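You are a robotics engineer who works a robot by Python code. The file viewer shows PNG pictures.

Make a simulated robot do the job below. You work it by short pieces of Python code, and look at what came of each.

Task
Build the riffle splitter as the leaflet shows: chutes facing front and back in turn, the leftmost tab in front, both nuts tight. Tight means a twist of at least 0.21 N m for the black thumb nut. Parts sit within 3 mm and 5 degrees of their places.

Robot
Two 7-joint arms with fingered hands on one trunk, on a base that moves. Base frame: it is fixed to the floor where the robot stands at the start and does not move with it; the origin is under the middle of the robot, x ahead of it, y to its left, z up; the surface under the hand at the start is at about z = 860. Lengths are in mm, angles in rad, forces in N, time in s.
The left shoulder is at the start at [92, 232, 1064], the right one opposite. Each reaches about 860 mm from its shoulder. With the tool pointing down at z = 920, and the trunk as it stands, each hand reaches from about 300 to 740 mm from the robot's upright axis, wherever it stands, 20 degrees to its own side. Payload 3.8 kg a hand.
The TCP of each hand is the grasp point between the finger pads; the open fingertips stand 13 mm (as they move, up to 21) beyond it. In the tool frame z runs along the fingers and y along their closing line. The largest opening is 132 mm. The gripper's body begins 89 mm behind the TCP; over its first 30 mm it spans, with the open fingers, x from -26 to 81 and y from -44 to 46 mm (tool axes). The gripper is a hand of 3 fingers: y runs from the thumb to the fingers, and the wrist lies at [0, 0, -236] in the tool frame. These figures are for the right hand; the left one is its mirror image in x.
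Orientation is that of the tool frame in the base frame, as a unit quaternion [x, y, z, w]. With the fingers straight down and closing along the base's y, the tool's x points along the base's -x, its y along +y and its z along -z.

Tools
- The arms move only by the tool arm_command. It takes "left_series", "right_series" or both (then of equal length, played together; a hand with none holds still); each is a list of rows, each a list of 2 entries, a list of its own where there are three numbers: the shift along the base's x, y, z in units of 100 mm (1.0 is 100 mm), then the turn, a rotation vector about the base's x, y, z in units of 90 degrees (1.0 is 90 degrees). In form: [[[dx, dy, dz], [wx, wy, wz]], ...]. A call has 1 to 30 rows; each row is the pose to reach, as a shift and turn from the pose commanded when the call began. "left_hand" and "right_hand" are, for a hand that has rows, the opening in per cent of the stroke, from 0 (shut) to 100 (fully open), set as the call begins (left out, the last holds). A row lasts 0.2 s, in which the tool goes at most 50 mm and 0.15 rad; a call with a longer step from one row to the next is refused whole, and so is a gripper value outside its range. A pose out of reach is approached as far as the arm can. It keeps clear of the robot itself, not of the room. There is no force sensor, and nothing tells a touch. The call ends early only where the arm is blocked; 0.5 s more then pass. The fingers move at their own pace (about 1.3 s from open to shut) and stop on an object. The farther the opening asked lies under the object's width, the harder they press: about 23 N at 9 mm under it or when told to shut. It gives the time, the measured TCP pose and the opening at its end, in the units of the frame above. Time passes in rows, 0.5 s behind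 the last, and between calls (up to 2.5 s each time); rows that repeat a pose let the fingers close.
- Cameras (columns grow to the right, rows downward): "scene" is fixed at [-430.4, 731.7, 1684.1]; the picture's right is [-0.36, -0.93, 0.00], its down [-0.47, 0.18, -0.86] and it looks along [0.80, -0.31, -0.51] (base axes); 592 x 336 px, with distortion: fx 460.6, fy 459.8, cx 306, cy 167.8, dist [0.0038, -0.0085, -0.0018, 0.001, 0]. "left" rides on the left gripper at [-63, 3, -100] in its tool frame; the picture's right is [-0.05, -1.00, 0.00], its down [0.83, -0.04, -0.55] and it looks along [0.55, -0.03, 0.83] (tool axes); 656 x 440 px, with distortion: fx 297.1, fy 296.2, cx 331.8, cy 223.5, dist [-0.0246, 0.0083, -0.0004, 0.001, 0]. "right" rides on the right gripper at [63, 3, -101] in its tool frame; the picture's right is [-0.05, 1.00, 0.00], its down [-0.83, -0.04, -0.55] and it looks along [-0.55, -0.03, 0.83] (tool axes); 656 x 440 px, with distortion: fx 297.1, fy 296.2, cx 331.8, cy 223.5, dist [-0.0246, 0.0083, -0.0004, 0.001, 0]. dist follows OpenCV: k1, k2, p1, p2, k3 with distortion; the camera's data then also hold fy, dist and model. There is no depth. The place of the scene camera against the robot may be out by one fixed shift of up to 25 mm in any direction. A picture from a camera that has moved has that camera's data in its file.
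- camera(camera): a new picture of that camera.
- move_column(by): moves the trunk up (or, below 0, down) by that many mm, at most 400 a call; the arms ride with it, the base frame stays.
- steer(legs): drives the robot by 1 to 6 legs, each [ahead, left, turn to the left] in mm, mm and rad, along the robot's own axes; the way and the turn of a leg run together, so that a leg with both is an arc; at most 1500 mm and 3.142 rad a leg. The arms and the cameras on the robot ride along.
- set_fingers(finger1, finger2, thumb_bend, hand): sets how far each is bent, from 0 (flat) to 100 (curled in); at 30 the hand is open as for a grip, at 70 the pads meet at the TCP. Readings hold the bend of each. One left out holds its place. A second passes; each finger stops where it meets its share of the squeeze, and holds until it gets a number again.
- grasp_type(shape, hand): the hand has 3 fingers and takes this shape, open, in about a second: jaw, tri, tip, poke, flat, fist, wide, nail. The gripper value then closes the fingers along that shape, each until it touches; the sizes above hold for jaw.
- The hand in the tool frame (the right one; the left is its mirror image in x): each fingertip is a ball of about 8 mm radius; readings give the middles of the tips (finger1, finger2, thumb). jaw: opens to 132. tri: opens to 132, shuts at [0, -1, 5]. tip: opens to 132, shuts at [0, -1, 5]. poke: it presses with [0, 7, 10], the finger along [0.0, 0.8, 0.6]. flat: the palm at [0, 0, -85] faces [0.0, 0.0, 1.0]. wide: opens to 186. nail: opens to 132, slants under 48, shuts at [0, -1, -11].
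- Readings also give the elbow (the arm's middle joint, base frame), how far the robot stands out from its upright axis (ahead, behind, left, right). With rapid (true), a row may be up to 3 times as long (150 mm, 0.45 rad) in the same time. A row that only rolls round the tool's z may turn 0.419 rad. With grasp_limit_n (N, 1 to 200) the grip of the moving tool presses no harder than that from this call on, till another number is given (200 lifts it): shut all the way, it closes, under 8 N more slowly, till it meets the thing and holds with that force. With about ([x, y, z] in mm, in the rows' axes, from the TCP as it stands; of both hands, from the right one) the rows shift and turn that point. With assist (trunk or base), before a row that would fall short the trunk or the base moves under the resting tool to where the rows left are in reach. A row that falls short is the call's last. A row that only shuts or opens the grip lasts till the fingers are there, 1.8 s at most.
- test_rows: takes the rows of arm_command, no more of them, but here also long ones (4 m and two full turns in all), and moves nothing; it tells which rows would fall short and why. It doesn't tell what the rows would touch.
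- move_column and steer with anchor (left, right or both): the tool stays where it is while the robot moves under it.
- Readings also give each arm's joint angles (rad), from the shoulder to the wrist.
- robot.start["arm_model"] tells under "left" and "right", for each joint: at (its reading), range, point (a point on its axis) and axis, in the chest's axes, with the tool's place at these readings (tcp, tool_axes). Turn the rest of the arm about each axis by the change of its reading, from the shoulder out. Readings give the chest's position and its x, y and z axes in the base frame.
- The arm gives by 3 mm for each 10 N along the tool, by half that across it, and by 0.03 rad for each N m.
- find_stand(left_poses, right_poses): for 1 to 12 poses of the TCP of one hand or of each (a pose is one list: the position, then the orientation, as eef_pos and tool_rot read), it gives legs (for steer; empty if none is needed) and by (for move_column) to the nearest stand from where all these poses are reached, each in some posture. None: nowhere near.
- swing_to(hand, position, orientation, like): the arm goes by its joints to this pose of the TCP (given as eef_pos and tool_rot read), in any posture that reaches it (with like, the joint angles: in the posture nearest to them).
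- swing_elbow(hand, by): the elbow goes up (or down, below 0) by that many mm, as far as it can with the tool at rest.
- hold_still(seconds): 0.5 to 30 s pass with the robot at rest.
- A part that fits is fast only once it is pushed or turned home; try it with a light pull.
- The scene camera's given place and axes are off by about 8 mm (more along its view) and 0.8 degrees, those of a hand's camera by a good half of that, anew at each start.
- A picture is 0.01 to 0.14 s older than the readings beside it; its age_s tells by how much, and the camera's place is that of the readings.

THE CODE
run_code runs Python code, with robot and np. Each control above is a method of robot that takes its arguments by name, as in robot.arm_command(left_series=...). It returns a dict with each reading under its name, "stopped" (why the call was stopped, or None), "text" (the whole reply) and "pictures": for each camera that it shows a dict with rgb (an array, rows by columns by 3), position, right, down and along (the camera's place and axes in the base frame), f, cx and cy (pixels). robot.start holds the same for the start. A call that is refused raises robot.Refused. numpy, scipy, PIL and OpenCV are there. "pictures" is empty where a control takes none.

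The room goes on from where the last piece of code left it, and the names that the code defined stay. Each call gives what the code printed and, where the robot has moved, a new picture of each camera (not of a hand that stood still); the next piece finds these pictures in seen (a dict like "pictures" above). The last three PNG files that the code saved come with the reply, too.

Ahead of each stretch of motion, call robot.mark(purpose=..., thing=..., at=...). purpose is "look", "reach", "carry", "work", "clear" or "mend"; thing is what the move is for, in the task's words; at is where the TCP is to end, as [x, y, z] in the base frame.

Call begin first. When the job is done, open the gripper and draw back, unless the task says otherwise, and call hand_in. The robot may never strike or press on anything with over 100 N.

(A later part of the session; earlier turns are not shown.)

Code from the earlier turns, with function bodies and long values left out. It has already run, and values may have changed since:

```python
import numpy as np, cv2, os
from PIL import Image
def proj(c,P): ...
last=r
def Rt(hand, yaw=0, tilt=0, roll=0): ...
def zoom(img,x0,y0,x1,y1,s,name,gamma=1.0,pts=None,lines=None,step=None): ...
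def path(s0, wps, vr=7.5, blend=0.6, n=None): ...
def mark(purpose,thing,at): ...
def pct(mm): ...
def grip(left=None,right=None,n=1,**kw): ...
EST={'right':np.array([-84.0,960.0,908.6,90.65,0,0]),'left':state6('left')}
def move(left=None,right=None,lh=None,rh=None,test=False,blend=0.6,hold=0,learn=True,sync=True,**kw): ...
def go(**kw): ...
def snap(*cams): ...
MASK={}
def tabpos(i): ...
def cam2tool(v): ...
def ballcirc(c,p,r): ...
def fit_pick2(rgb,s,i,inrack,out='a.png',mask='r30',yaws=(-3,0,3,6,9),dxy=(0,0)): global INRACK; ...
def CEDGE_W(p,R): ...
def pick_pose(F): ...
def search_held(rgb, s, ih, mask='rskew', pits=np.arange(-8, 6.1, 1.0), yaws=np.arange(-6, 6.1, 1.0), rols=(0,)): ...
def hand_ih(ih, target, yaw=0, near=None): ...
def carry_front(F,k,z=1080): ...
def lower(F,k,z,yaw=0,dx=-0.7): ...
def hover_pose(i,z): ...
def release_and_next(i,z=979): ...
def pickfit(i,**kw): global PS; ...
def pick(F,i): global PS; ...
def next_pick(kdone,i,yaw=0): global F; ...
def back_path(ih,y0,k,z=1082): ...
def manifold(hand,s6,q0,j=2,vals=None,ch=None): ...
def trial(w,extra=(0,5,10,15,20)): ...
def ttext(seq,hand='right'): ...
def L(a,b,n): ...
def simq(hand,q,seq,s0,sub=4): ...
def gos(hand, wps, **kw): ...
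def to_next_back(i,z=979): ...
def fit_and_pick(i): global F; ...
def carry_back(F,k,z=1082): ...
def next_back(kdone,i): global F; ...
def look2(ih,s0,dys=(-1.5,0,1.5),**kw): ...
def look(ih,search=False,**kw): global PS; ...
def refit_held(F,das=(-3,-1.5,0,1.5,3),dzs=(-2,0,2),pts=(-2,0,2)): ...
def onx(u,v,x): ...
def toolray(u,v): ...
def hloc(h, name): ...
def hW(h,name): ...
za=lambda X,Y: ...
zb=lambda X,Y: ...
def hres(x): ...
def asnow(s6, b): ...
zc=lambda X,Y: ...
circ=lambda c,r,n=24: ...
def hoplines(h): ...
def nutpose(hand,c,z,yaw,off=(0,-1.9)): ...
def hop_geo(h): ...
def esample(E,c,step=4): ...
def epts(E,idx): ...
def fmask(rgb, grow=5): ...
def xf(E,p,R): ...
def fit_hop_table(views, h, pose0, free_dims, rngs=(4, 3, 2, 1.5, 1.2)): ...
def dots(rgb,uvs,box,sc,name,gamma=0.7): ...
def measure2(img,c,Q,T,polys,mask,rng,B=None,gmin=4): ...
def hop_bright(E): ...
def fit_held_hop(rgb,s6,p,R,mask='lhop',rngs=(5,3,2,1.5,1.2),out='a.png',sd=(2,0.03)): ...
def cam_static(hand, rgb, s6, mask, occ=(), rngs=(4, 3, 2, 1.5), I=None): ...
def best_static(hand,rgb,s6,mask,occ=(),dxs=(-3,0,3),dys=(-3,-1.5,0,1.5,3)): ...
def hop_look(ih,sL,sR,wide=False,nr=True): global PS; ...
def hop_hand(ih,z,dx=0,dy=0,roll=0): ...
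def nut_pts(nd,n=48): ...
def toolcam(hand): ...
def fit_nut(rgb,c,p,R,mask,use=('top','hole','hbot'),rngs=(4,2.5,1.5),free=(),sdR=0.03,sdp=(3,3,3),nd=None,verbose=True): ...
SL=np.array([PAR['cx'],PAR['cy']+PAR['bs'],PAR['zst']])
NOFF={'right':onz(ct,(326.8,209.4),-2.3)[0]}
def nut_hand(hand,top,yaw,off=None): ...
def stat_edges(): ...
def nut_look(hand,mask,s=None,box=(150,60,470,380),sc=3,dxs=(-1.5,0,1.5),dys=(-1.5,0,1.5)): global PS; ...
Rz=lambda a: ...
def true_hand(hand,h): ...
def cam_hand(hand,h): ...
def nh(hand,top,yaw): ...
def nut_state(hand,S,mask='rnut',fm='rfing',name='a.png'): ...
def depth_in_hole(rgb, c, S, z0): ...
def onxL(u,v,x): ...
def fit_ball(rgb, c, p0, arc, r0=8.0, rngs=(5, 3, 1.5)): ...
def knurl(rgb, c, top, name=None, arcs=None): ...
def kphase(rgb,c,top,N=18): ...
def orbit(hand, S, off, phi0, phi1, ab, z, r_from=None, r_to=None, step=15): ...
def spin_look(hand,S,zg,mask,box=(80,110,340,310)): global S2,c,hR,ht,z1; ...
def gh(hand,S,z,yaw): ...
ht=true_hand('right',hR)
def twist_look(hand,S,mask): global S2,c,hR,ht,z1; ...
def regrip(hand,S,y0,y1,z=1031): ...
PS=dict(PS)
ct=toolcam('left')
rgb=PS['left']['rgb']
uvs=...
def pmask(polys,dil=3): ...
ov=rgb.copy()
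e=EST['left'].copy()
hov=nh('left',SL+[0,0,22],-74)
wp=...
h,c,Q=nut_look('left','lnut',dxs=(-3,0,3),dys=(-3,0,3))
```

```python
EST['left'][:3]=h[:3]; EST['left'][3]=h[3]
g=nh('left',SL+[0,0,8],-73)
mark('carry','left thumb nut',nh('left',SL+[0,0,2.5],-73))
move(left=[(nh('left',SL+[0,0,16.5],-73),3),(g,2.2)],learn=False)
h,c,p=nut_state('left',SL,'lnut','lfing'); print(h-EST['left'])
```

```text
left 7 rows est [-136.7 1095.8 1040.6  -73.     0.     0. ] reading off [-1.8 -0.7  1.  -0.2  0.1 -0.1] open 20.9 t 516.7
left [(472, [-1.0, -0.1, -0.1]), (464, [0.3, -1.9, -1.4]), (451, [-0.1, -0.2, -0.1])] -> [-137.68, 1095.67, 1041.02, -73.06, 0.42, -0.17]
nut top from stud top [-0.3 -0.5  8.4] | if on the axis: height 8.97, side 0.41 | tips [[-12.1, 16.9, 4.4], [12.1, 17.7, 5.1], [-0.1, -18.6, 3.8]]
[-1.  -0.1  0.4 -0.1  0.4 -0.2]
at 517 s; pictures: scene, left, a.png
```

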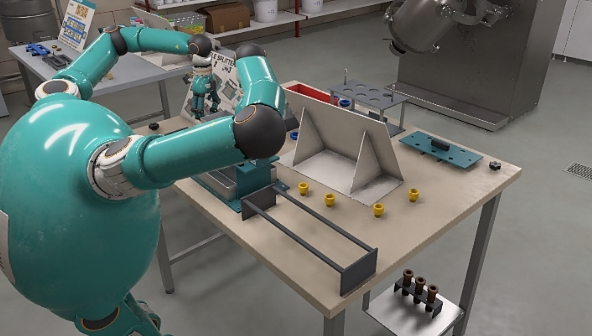

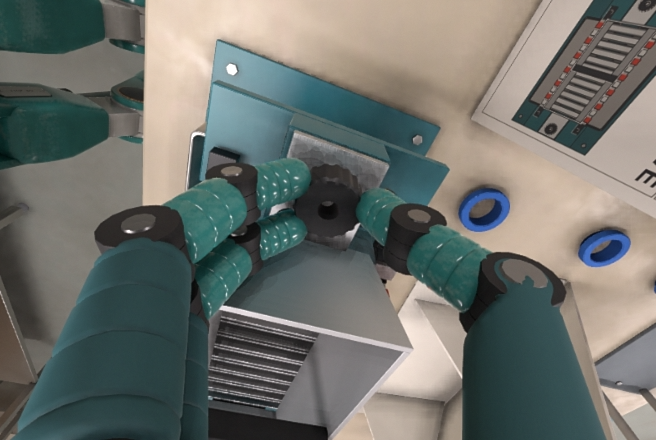

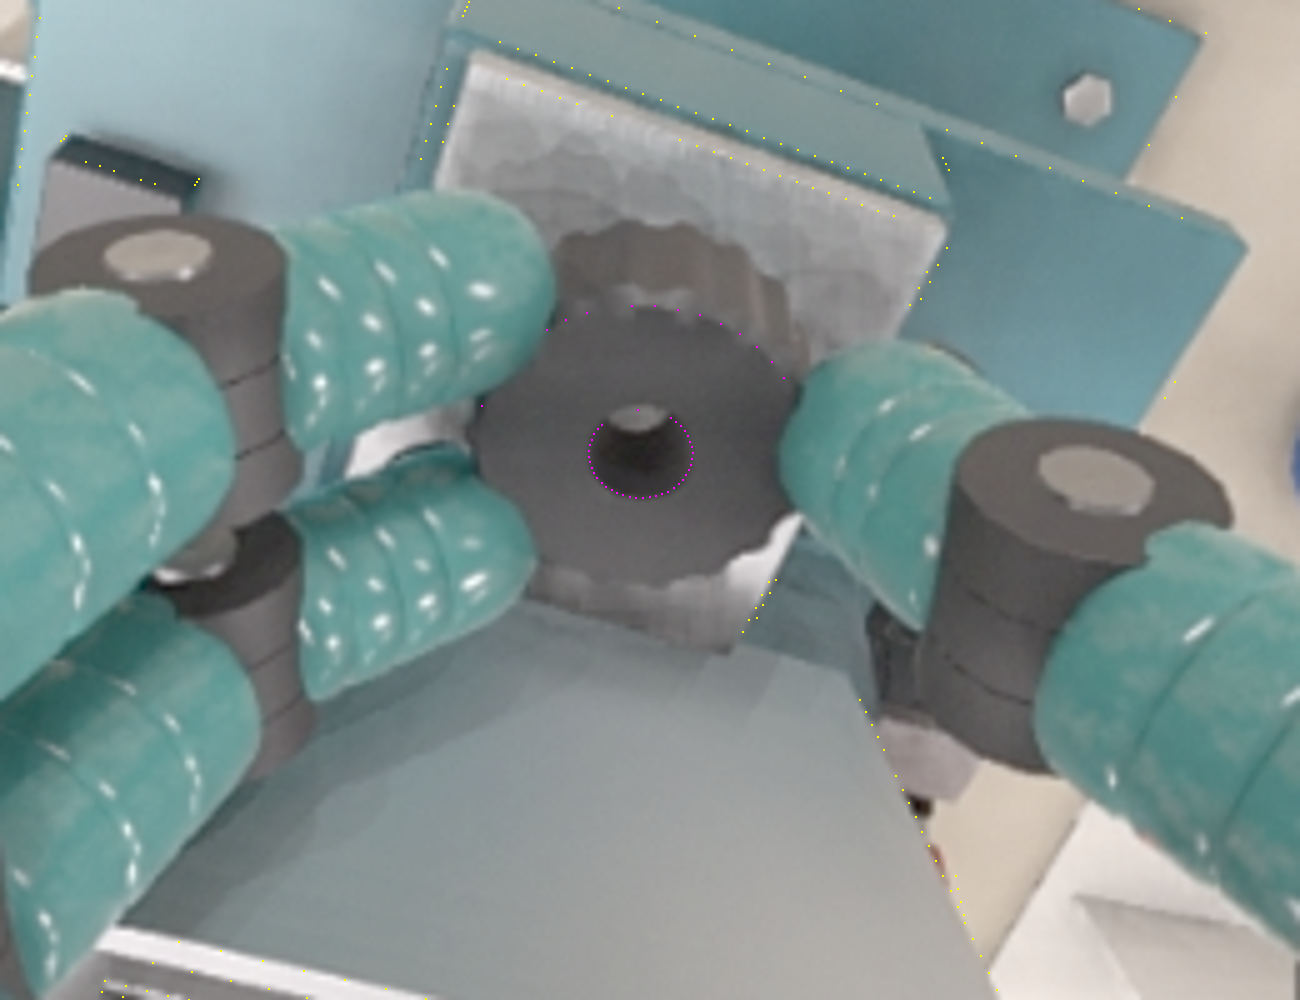

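```python
EST['left'][:3]+=np.array([-0.9,-0.2,0.4])
move(left=[(nh('left',SL+[0,0,2.8],-73),1.8)],learn=False)
h,c,p=nut_state('left',SL,'lnut','lfing'); print(h-EST['left'])
z1,S2,uv2=depth_in_hole(PS['left']['rgb'],c,SL,p[2]-SL[2])
```

```text
left 5 rows est [-136.7 1095.8 1035.4  -73.     0.     0. ] reading off [-0.3  1.3  2.2 -0.2  0.1 -0.1] open 21.0 t 517.8
left [(444, [-0.5, -0.5, 0.5]), (432, [-0.0, -2.2, -0.6]), (414, [0.0, 0.5, -1.0])] -> [-137.18, 1095.36, 1037.04, -73.26, -0.02, -0.08]
nut top from stud top [ 0.  -1.   4.4] | if on the axis: height 5.93, side 0.31 | tips [[-12.1, 16.9, 4.4], [12.1, 17.7, 5.1], [-0.1, -18.6, 3.8]]
[-0.5 -0.5  1.6 -0.3 -0.  -0.1]
stud tip off [-0.2 -0.6  0. ] nut top over stud tip 5.14 side 0.05
at 518 s; pictures: scene, left, a.png
```

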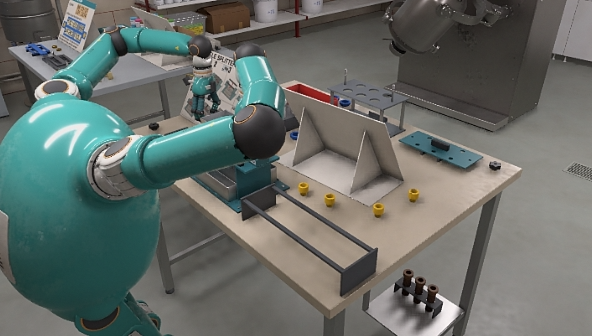

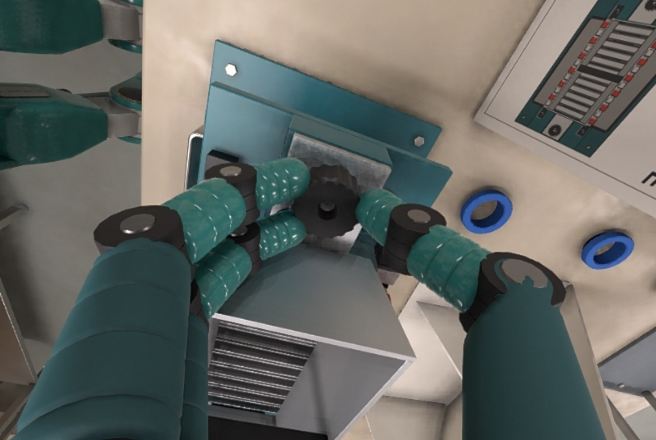

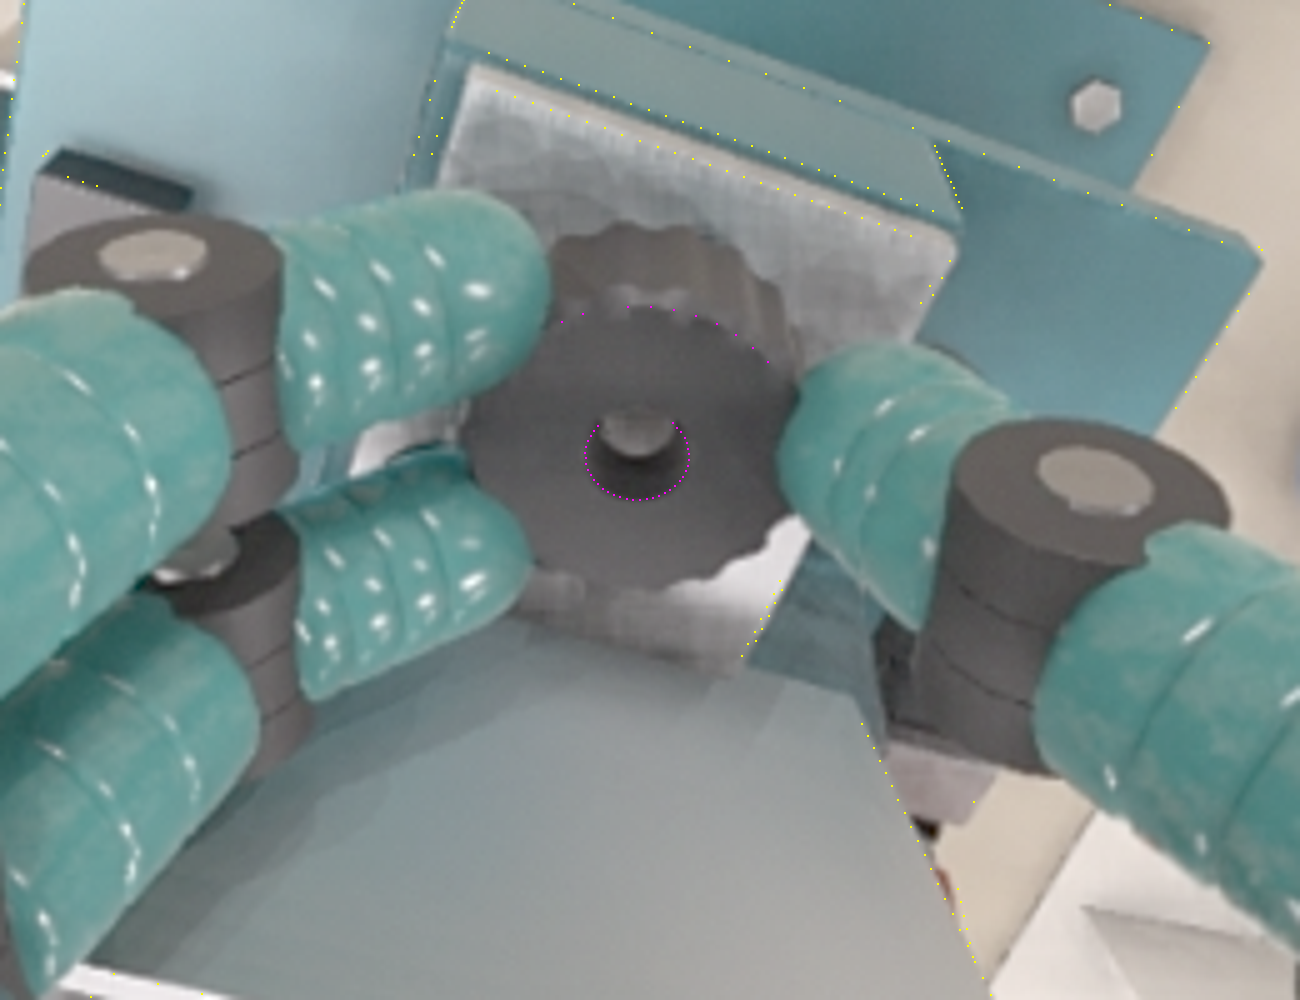

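```python
EST['left'][:2]+=np.array([-0.3,-0.1])
mark('work','left thumb nut',nh('left',SL+[0,0,2.6],-128))
ys=np.linspace(-73,-128,8)[1:]
move(left=[(nh('left',SL+[0,0,2.8-0.2*(i+1)/7],y),5,8.0) for i,y in enumerate(ys)],blend=0,learn=False)
h,c,p=nut_state('left',SL,'lnut','lfing'); print(h-EST['left'])
z1,S2,uv2=depth_in_hole(PS['left']['rgb'],c,SL,p[2]-SL[2])
```

```text
left 7 rows est [-137.1 1093.6 1035.2 -128.     0.     0. ] reading off [-0.8  0.6  3.4  0.3  0.4 -0.2] open 21.4 t 519.7
left [(392, [0.1, 0.5, -0.0]), (391, [0.1, 0.5, -0.0]), (377, [0.1, 0.5, 0.0])] -> [-137.05, 1094.13, 1036.91, -127.72, 0.17, -0.25]
nut top from stud top [-0.6 -0.9  4.3] | if on the axis: height 5.94, side 0.06 | tips [[-12.1, 16.9, 4.4], [12.1, 17.7, 5.1], [0.4, -17.0, 2.9]]
[ 0.1  0.5  1.7  0.3  0.2 -0.3]
stud tip off [-0.5 -0.8  0. ] nut top over stud tip 4.58 side 0.02
at 520 s; pictures: scene, left, a.png
```

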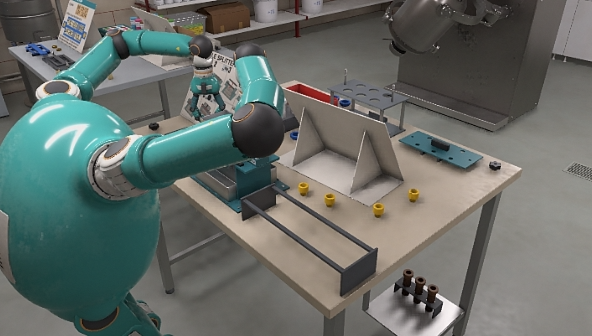

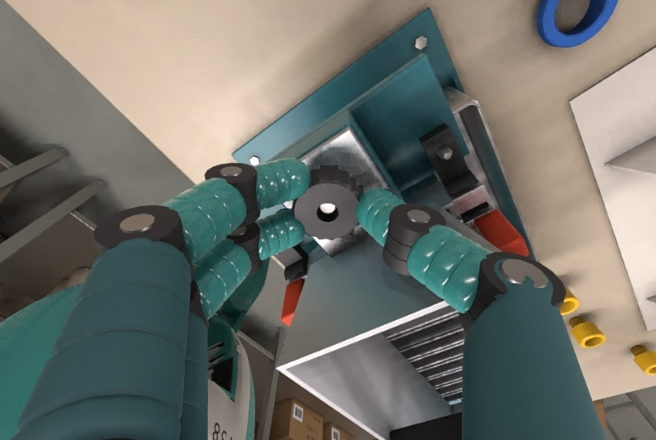

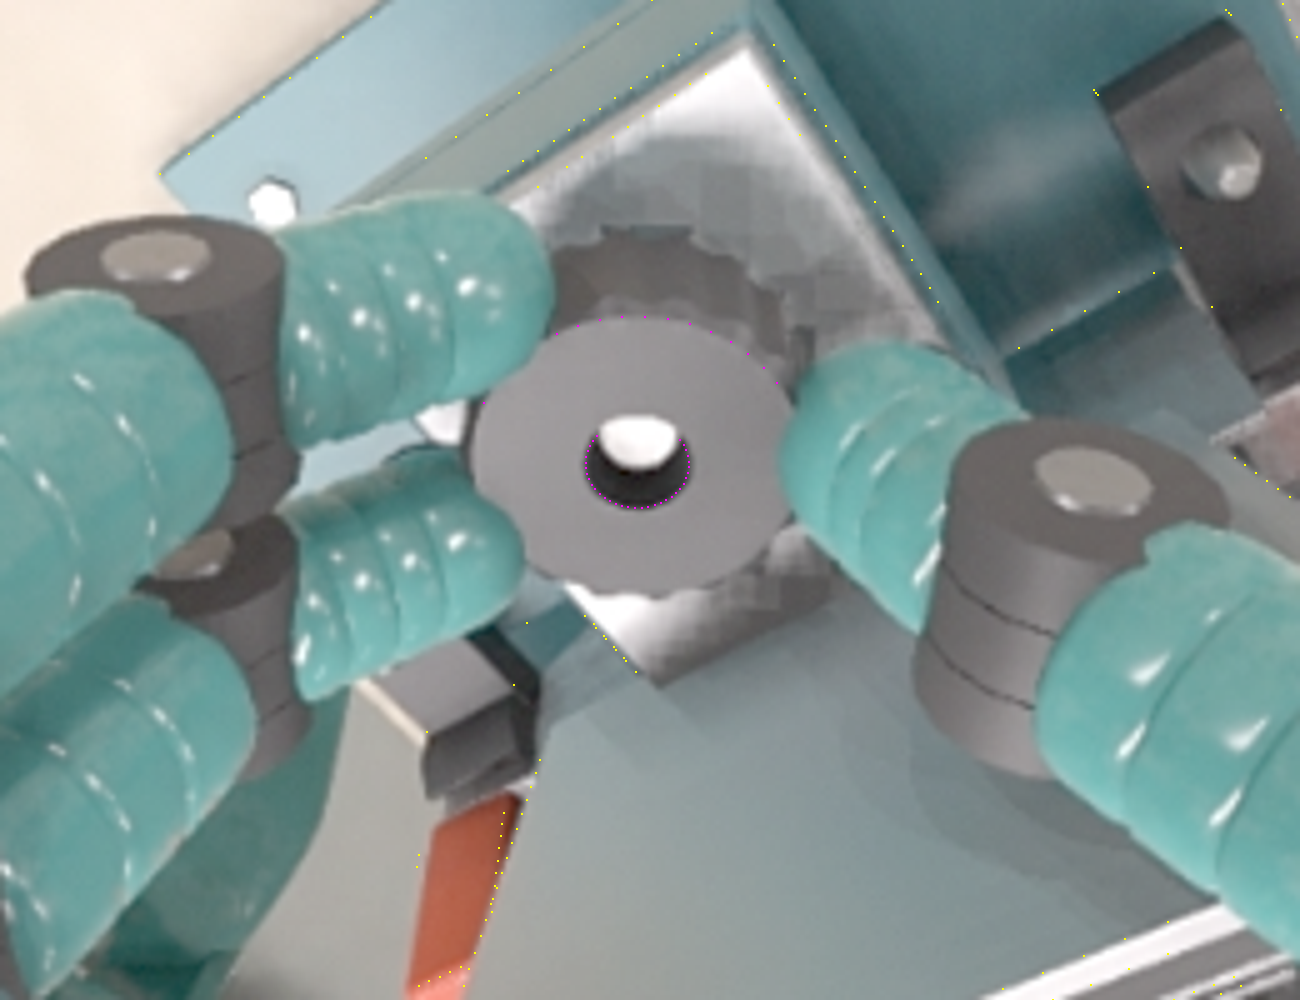

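```python
SL2=SL+np.array([-0.3,-0.6,0])
pre=np.r_[SL2[0]+26-62,SL2[1],1030.3,-90,0,0]
mark('work','left thumb nut',pre)
e=EST['left'].copy()
move(left=[(e+[0,0,0.3,0,0,0],0.2),(gh('left',SL2,1035,-109),7,8.2),(gh('left',SL2,1034,-90),7,8.2)],lh=pct(31),learn=False,grasp_limit_n=200)
e=EST['left'].copy()
move(left=[(e+[-3,0,0,0,0,0],3),(pre,7)],lh=pct(108),learn=False)
PS.update(snap('left')); print(last['left_fingertips'])
Image.fromarray(PS['left']['rgb']).resize((1312,880),Image.BICUBIC).save('a.png')
```

```text
left 8 rows est [-137.  1094.5 1034.   -90.     0.     0. ] reading off [ 1.   0.9 -0.2 -0.2  0.1 -0.4] open 32.9 t 522.3
left 8 rows est [-175.3 1094.5 1030.3  -90.     0.     0. ] reading off [ 2.  -1.1  0.8 -0.4  0.1 -0.5] open 106.8 t 524.2
[[-11.7, 62.2, 4.8], [12.0, 61.2, 5.6], [0.2, -62.8, 4.2]]
at 524 s; pictures: scene, left, a.png
```

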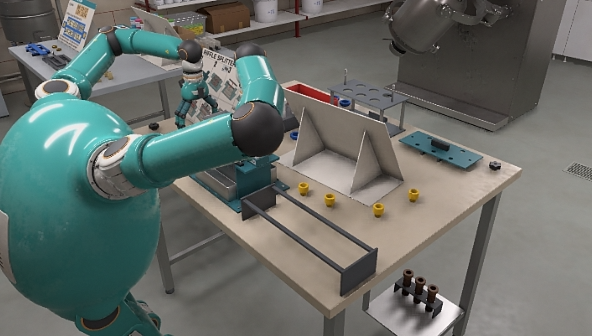

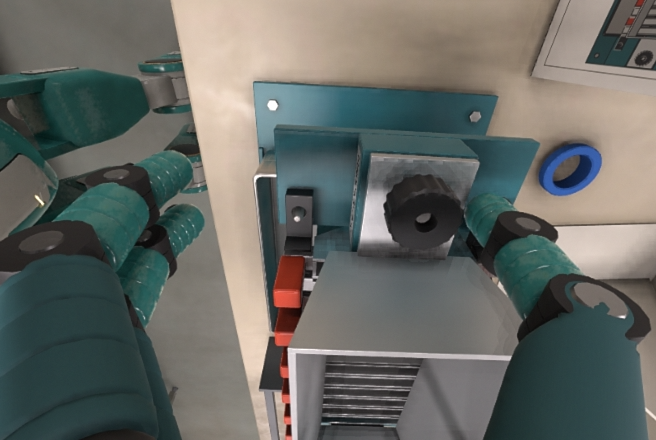

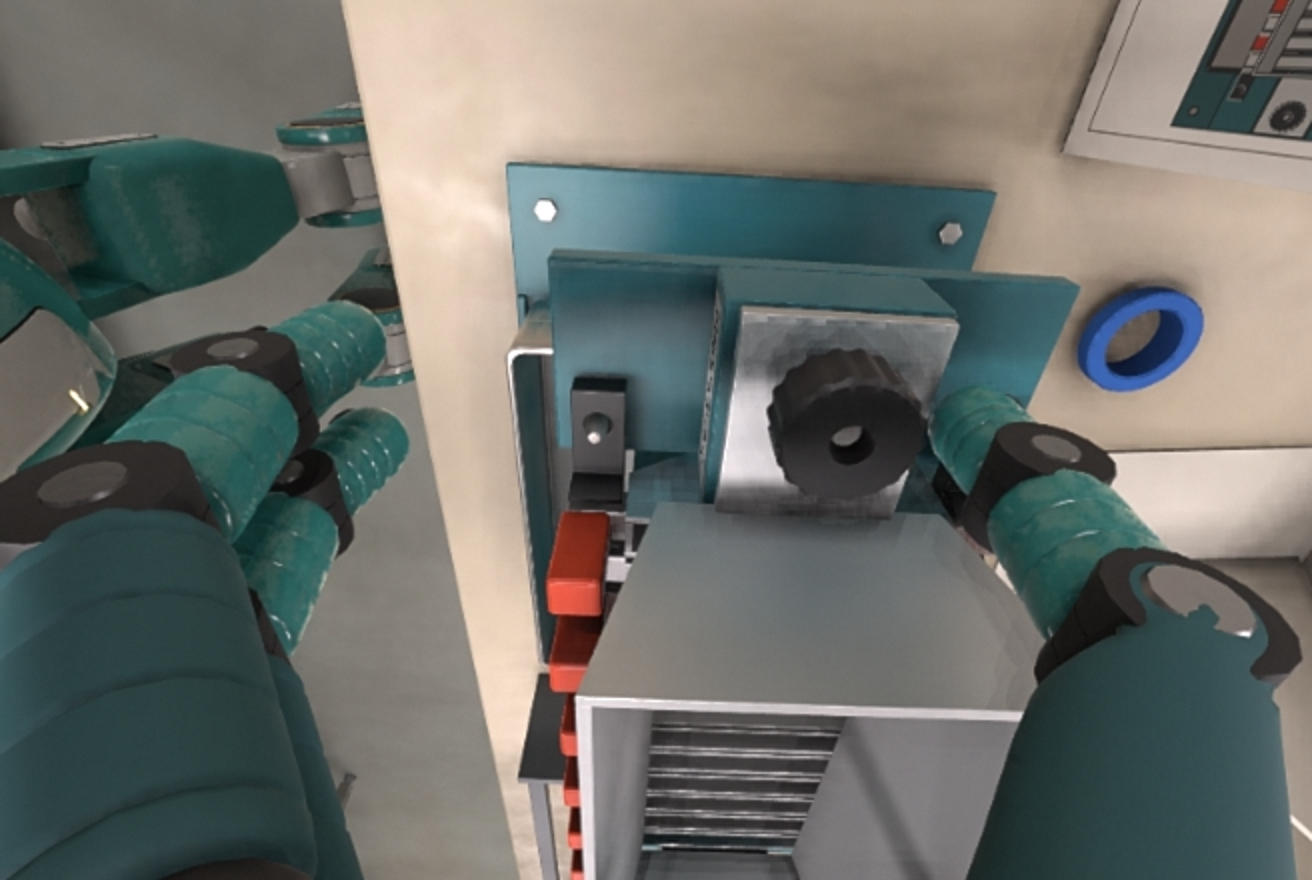

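```python
MASK['l108']=pmask([[(0,240),(50,220),(85,180),(85,168),(132,160),(165,148),(190,158),(195,180),(180,200),(203,208),(206,228),(178,255),(178,272),(146,325),(182,440),(0,440)],[(482,440),(518,338),(518,322),(494,272),(478,260),(464,218),(470,198),(492,192),(515,205),(558,225),(560,245),(583,275),(625,285),(652,325),(642,345),(656,420),(656,440)]])
spin_look('left',SL,4.8,'l108',box=(320,110,580,310))
b,r,uv=fit_ball(PS['left']['rgb'],c,ht[:3]+Rt('left',*ht[3:])@last['left_fingertips'][2],(150,290),rngs=(6,4,3,1.5))
print('ball',b-S2,r,'from TCP',b-ht[:3]); print(ht-EST['left'])
zoom(PS['left']['rgb'],360,150,540,280,7,'b.png',gamma=0.6,pts=uv)
```

```text
left [(537, [0.4, -0.4, -0.2]), (536, [0.7, -0.1, 0.1])] -> [-174.92, 1094.08, 1030.13, -90.0, 0.3, -0.07]
stud tip off [-0.8 -0.5  0. ] nut top over stud tip 4.80 side 0.06
thumb [26.9 -1.2 -4.5] [0.2, -62.8, 4.2] hand off [ 0.4 -0.4 -0.2] phase 2.8 (3.0)
ball [27.1 -0.3 -4.5] 8.113602871105208 from TCP [62.2  0.3 -4.3]
[ 0.4 -0.4 -0.2  0.   0.3 -0.1]
b.png u=359.5+X/7  v=149.5+Y/7
at 524 s; pictures: a.png, b.png
```

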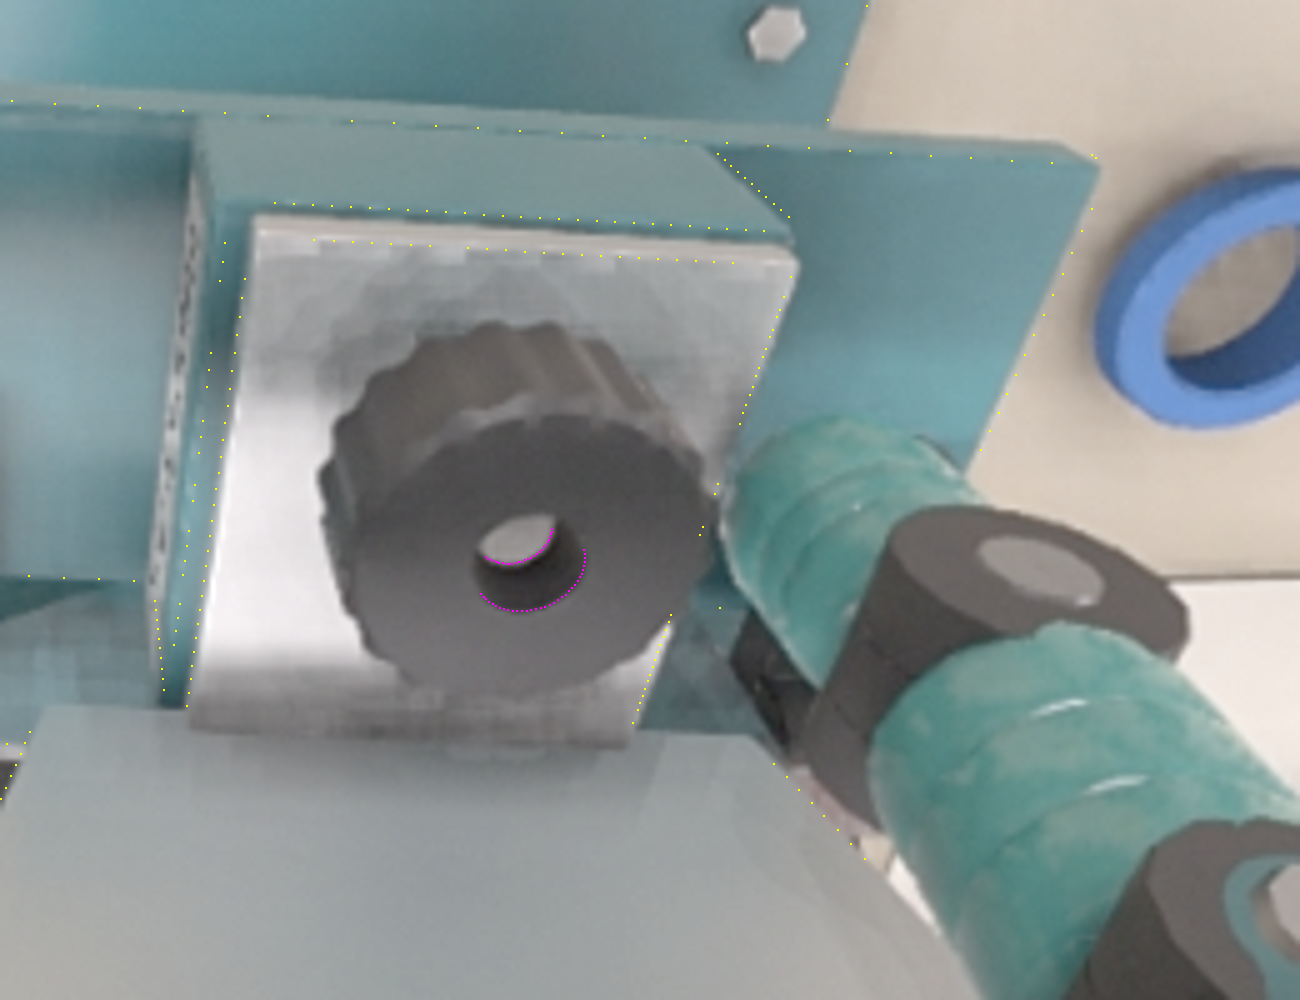

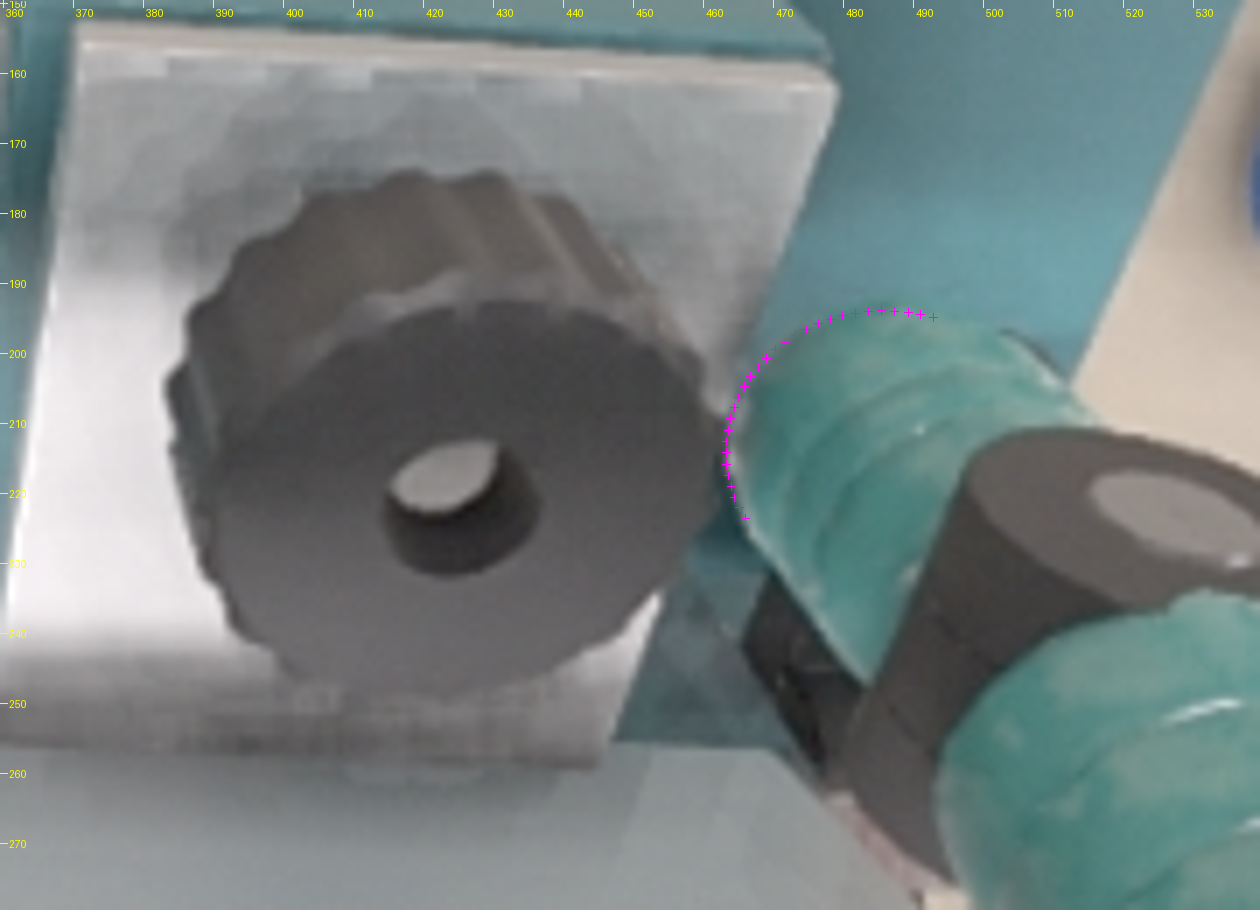

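```python
OFFL=SL2+np.array([27.1,-0.3,-4.5])-EST['left'][:3]; print(OFFL)
mark('work','left thumb nut',np.r_[SL2[0]+17,SL2[1],1025.8]-OFFL)
orbit('left',SL2,OFFL,0,-720,(17.0,18.3),1025.8,r_from=27,step=18)
spin_look('left',SL,2.8,'l108',box=(320,110,580,310))
```

```text
[63.1 -0.3 -4.5]
left 40 rows est [-185.4 1094.8 1030.3  -90.     0.     0. ] reading off [ 1.9  1.9  0.8 -0.1 -0.1 -0.3] open 108.1 t 533.2
left [(561, [1.9, 1.5, -0.8]), (557, [2.0, 1.6, -0.7])] -> [-183.48, 1096.35, 1029.49, -89.63, 0.28, -0.08]
stud tip off [-0.8 -0.4  0. ] nut top over stud tip 2.58 side 0.00
thumb [19.8  2.1 -5.2] [-0.5, -64.3, 4.3] hand off [ 1.9  1.5 -0.8] phase 17.8 (3.2)
at 533 s; pictures: scene, left, a.png
```

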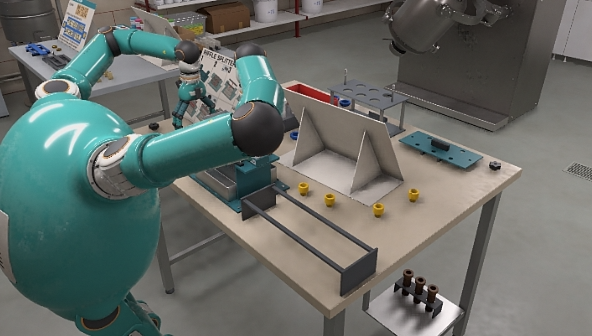

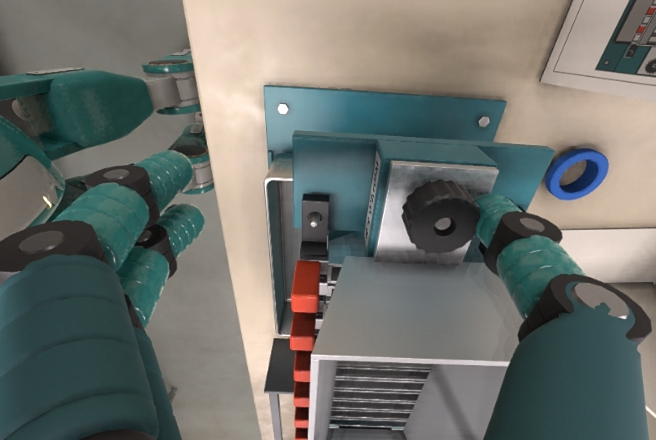

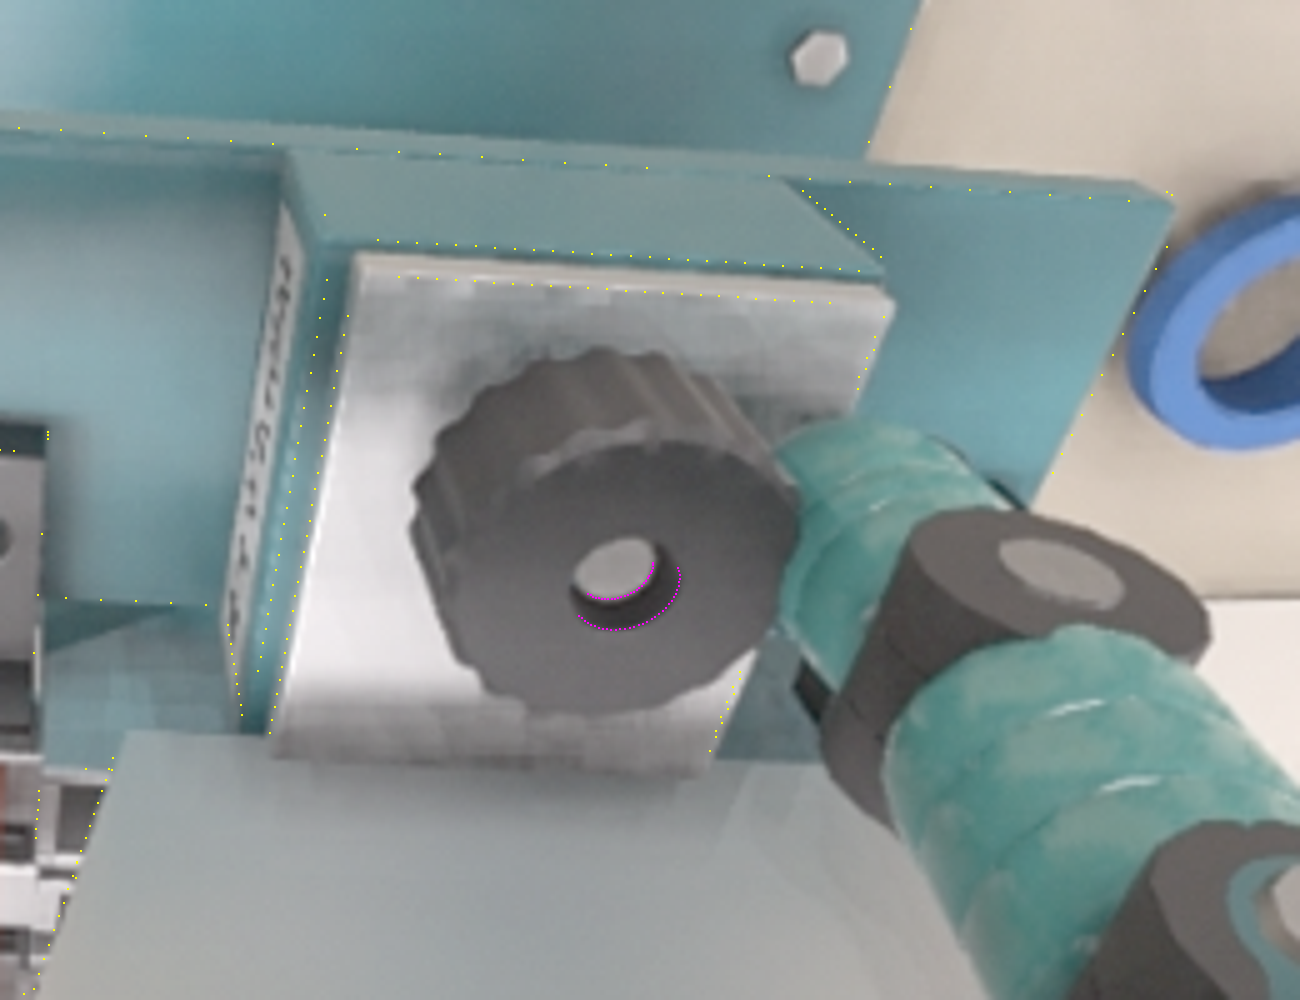

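```python
orbit('left',SL2,OFFL,0,-720,(17.0,18.3),1025.9,step=18)
spin_look('left',SL,0.4,'l108',box=(320,110,580,310))
```

```text
left 40 rows est [-185.4 1094.8 1030.4  -90.     0.     0. ] reading off [ 1.6  1.3  0.2 -0.1  0.1 -0.4] open 108.2 t 542.3
left [(558, [1.5, 1.7, -0.8]), (549, [1.6, 1.8, -0.7])] -> [-183.91, 1096.49, 1029.53, -89.63, 0.3, -0.13]
stud tip off [-0.9 -0.5  0. ] nut top over stud tip 0.31 side 0.01
thumb [19.6  2.1 -5.3] [-0.3, -64.5, 4.3] hand off [ 1.5  1.7 -0.8] phase 16.2 (5.9)
at 542 s; pictures: scene, a.png
```

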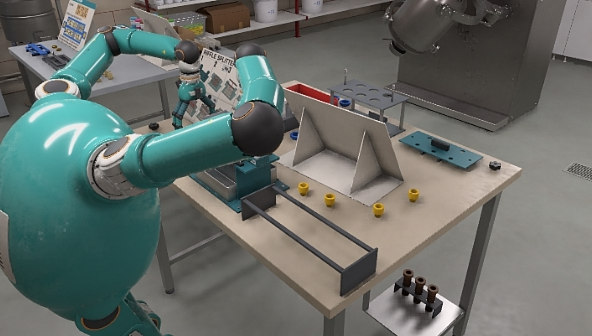

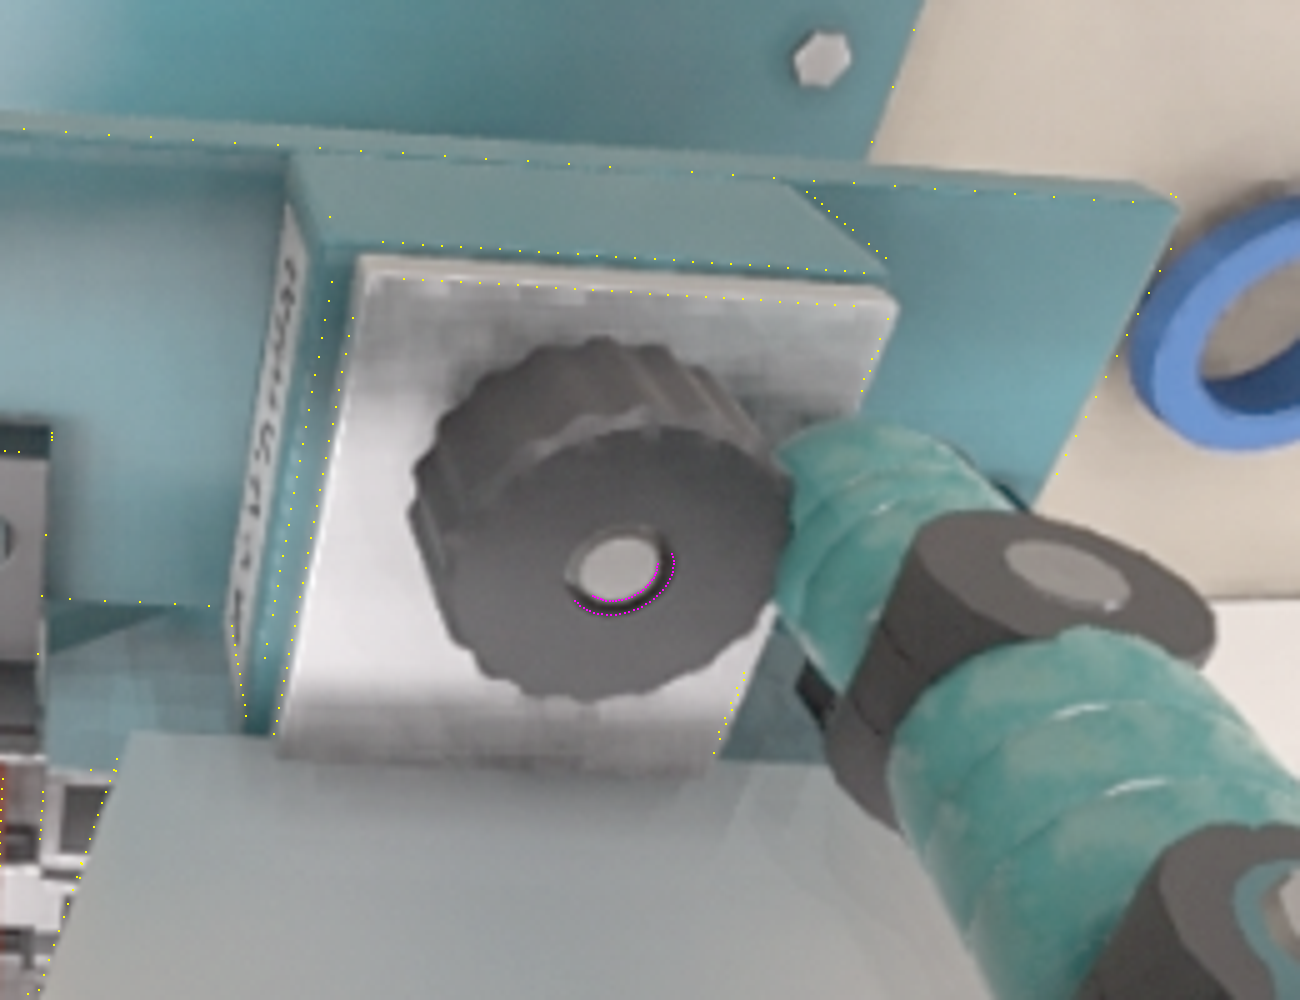

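```python
orbit('left',SL2,OFFL,0,-360,(17.0,18.3),1026.0,r_to=26,step=18)
spin_look('left',SL,0.0,'l108',box=(320,110,580,310))
```

```text
left 20 rows est [-176.4 1094.8 1030.5  -90.     0.     0. ] reading off [ 0.6 -0.3  0.7 -0.4  0.  -0.5] open 107.4 t 546.7
left [(563, [-0.1, -0.8, -1.1]), (552, [-0.0, -0.7, -1.1])] -> [-176.48, 1094.03, 1029.36, -89.9, 0.31, -0.21]
stud tip off [-1.  -0.5  0. ] nut top over stud tip 0.08 side 0.02
thumb [23.9 -1.  -5.3] [0.0, -61.4, 4.1] hand off [-0.1 -0.8 -1.1] phase 14.7 (9.3)
at 547 s; pictures: scene, left, a.png
```

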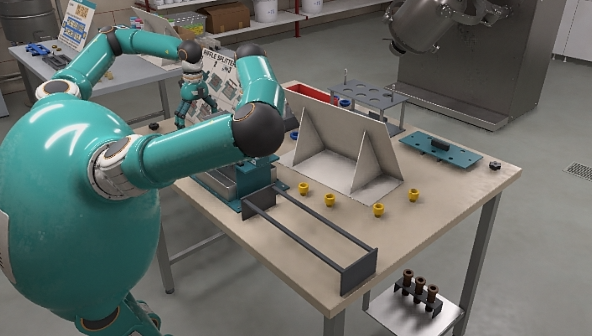

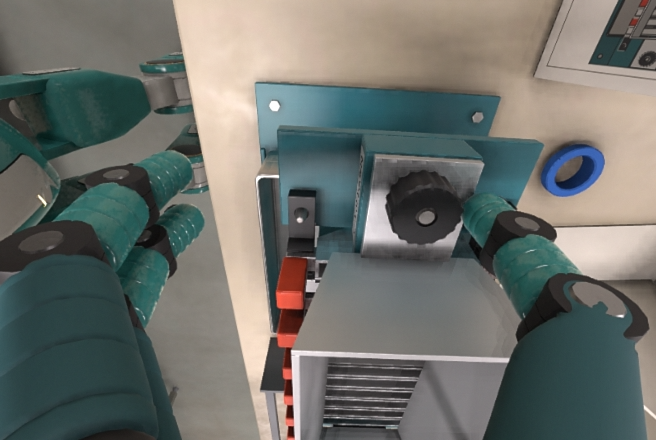

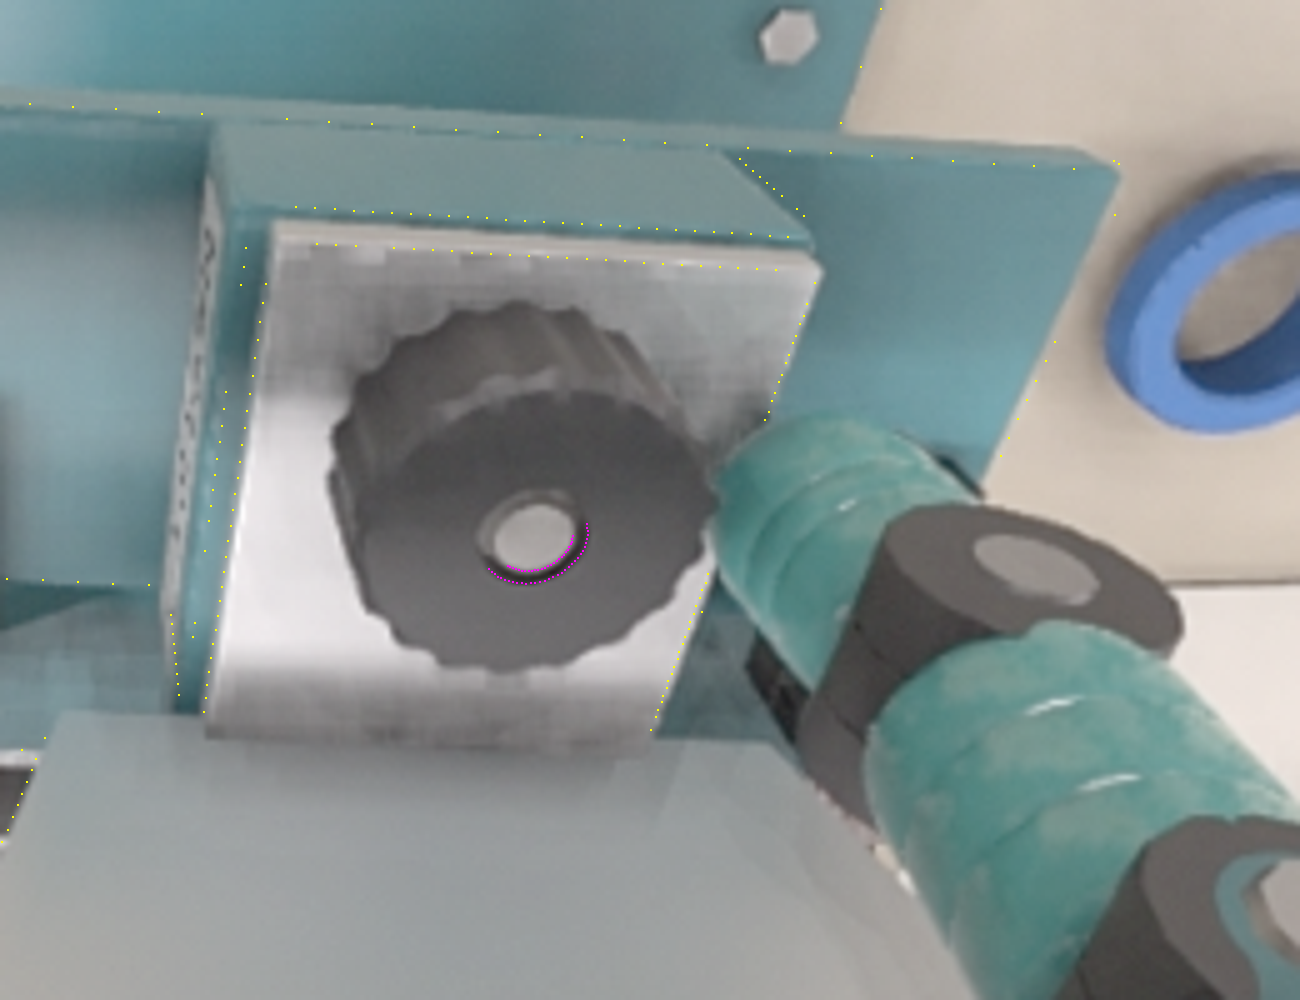

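```python
EST['left'][:3]+=np.array([0.2,-0.6,-1.0])
e=EST['left'].copy()
mark('work','left thumb nut',gh('left',SL2,1031,-118))
move(left=[(e+[26,0,1,0,0,0],13)],learn=False)
move(left=[(gh('left',SL2,1031,-90),4),(gh('left',SL2,1031,-90)+[0,0,0.1,0,0,0],0.1),(gh('left',SL2,1031,-74),5,6)],lh=pct(32),learn=False)
twist_look('left',SL,'l36'); print('nut from TCP',Rz(-ht[3])@(S2-ht[:3]))
zoom(PS['left']['rgb'],200,120,460,320,5,'a.png',gamma=0.6)
```

```text
left 4 rows est [-150.2 1094.2 1030.5  -90.     0.     0. ] reading off [ 0.6  0.2  2.  -0.4  0.2 -0.4] open 107.5 t 548.0
left 9 rows est [-137.1 1095.1 1031.   -74.     0.     0. ] reading off [ 0.4  0.2  1.6 -0.2  0.  -0.4] open 32.2 t 550.2
yaw asked -74.0 seen -73.70 read -74.18 hand off [ 1.4 -1.3 -0.7] height 0.02 phase 14.5 (16.0) [[-12.4, 24.1, 5.0], [12.1, 24.4, 4.7], [0.1, -24.7, 3.9]]
nut from TCP [-0.5 -3.5  0.1]
a.png u=199.5+X/5  v=119.5+Y/5
at 550 s; pictures: scene, left, a.png
```

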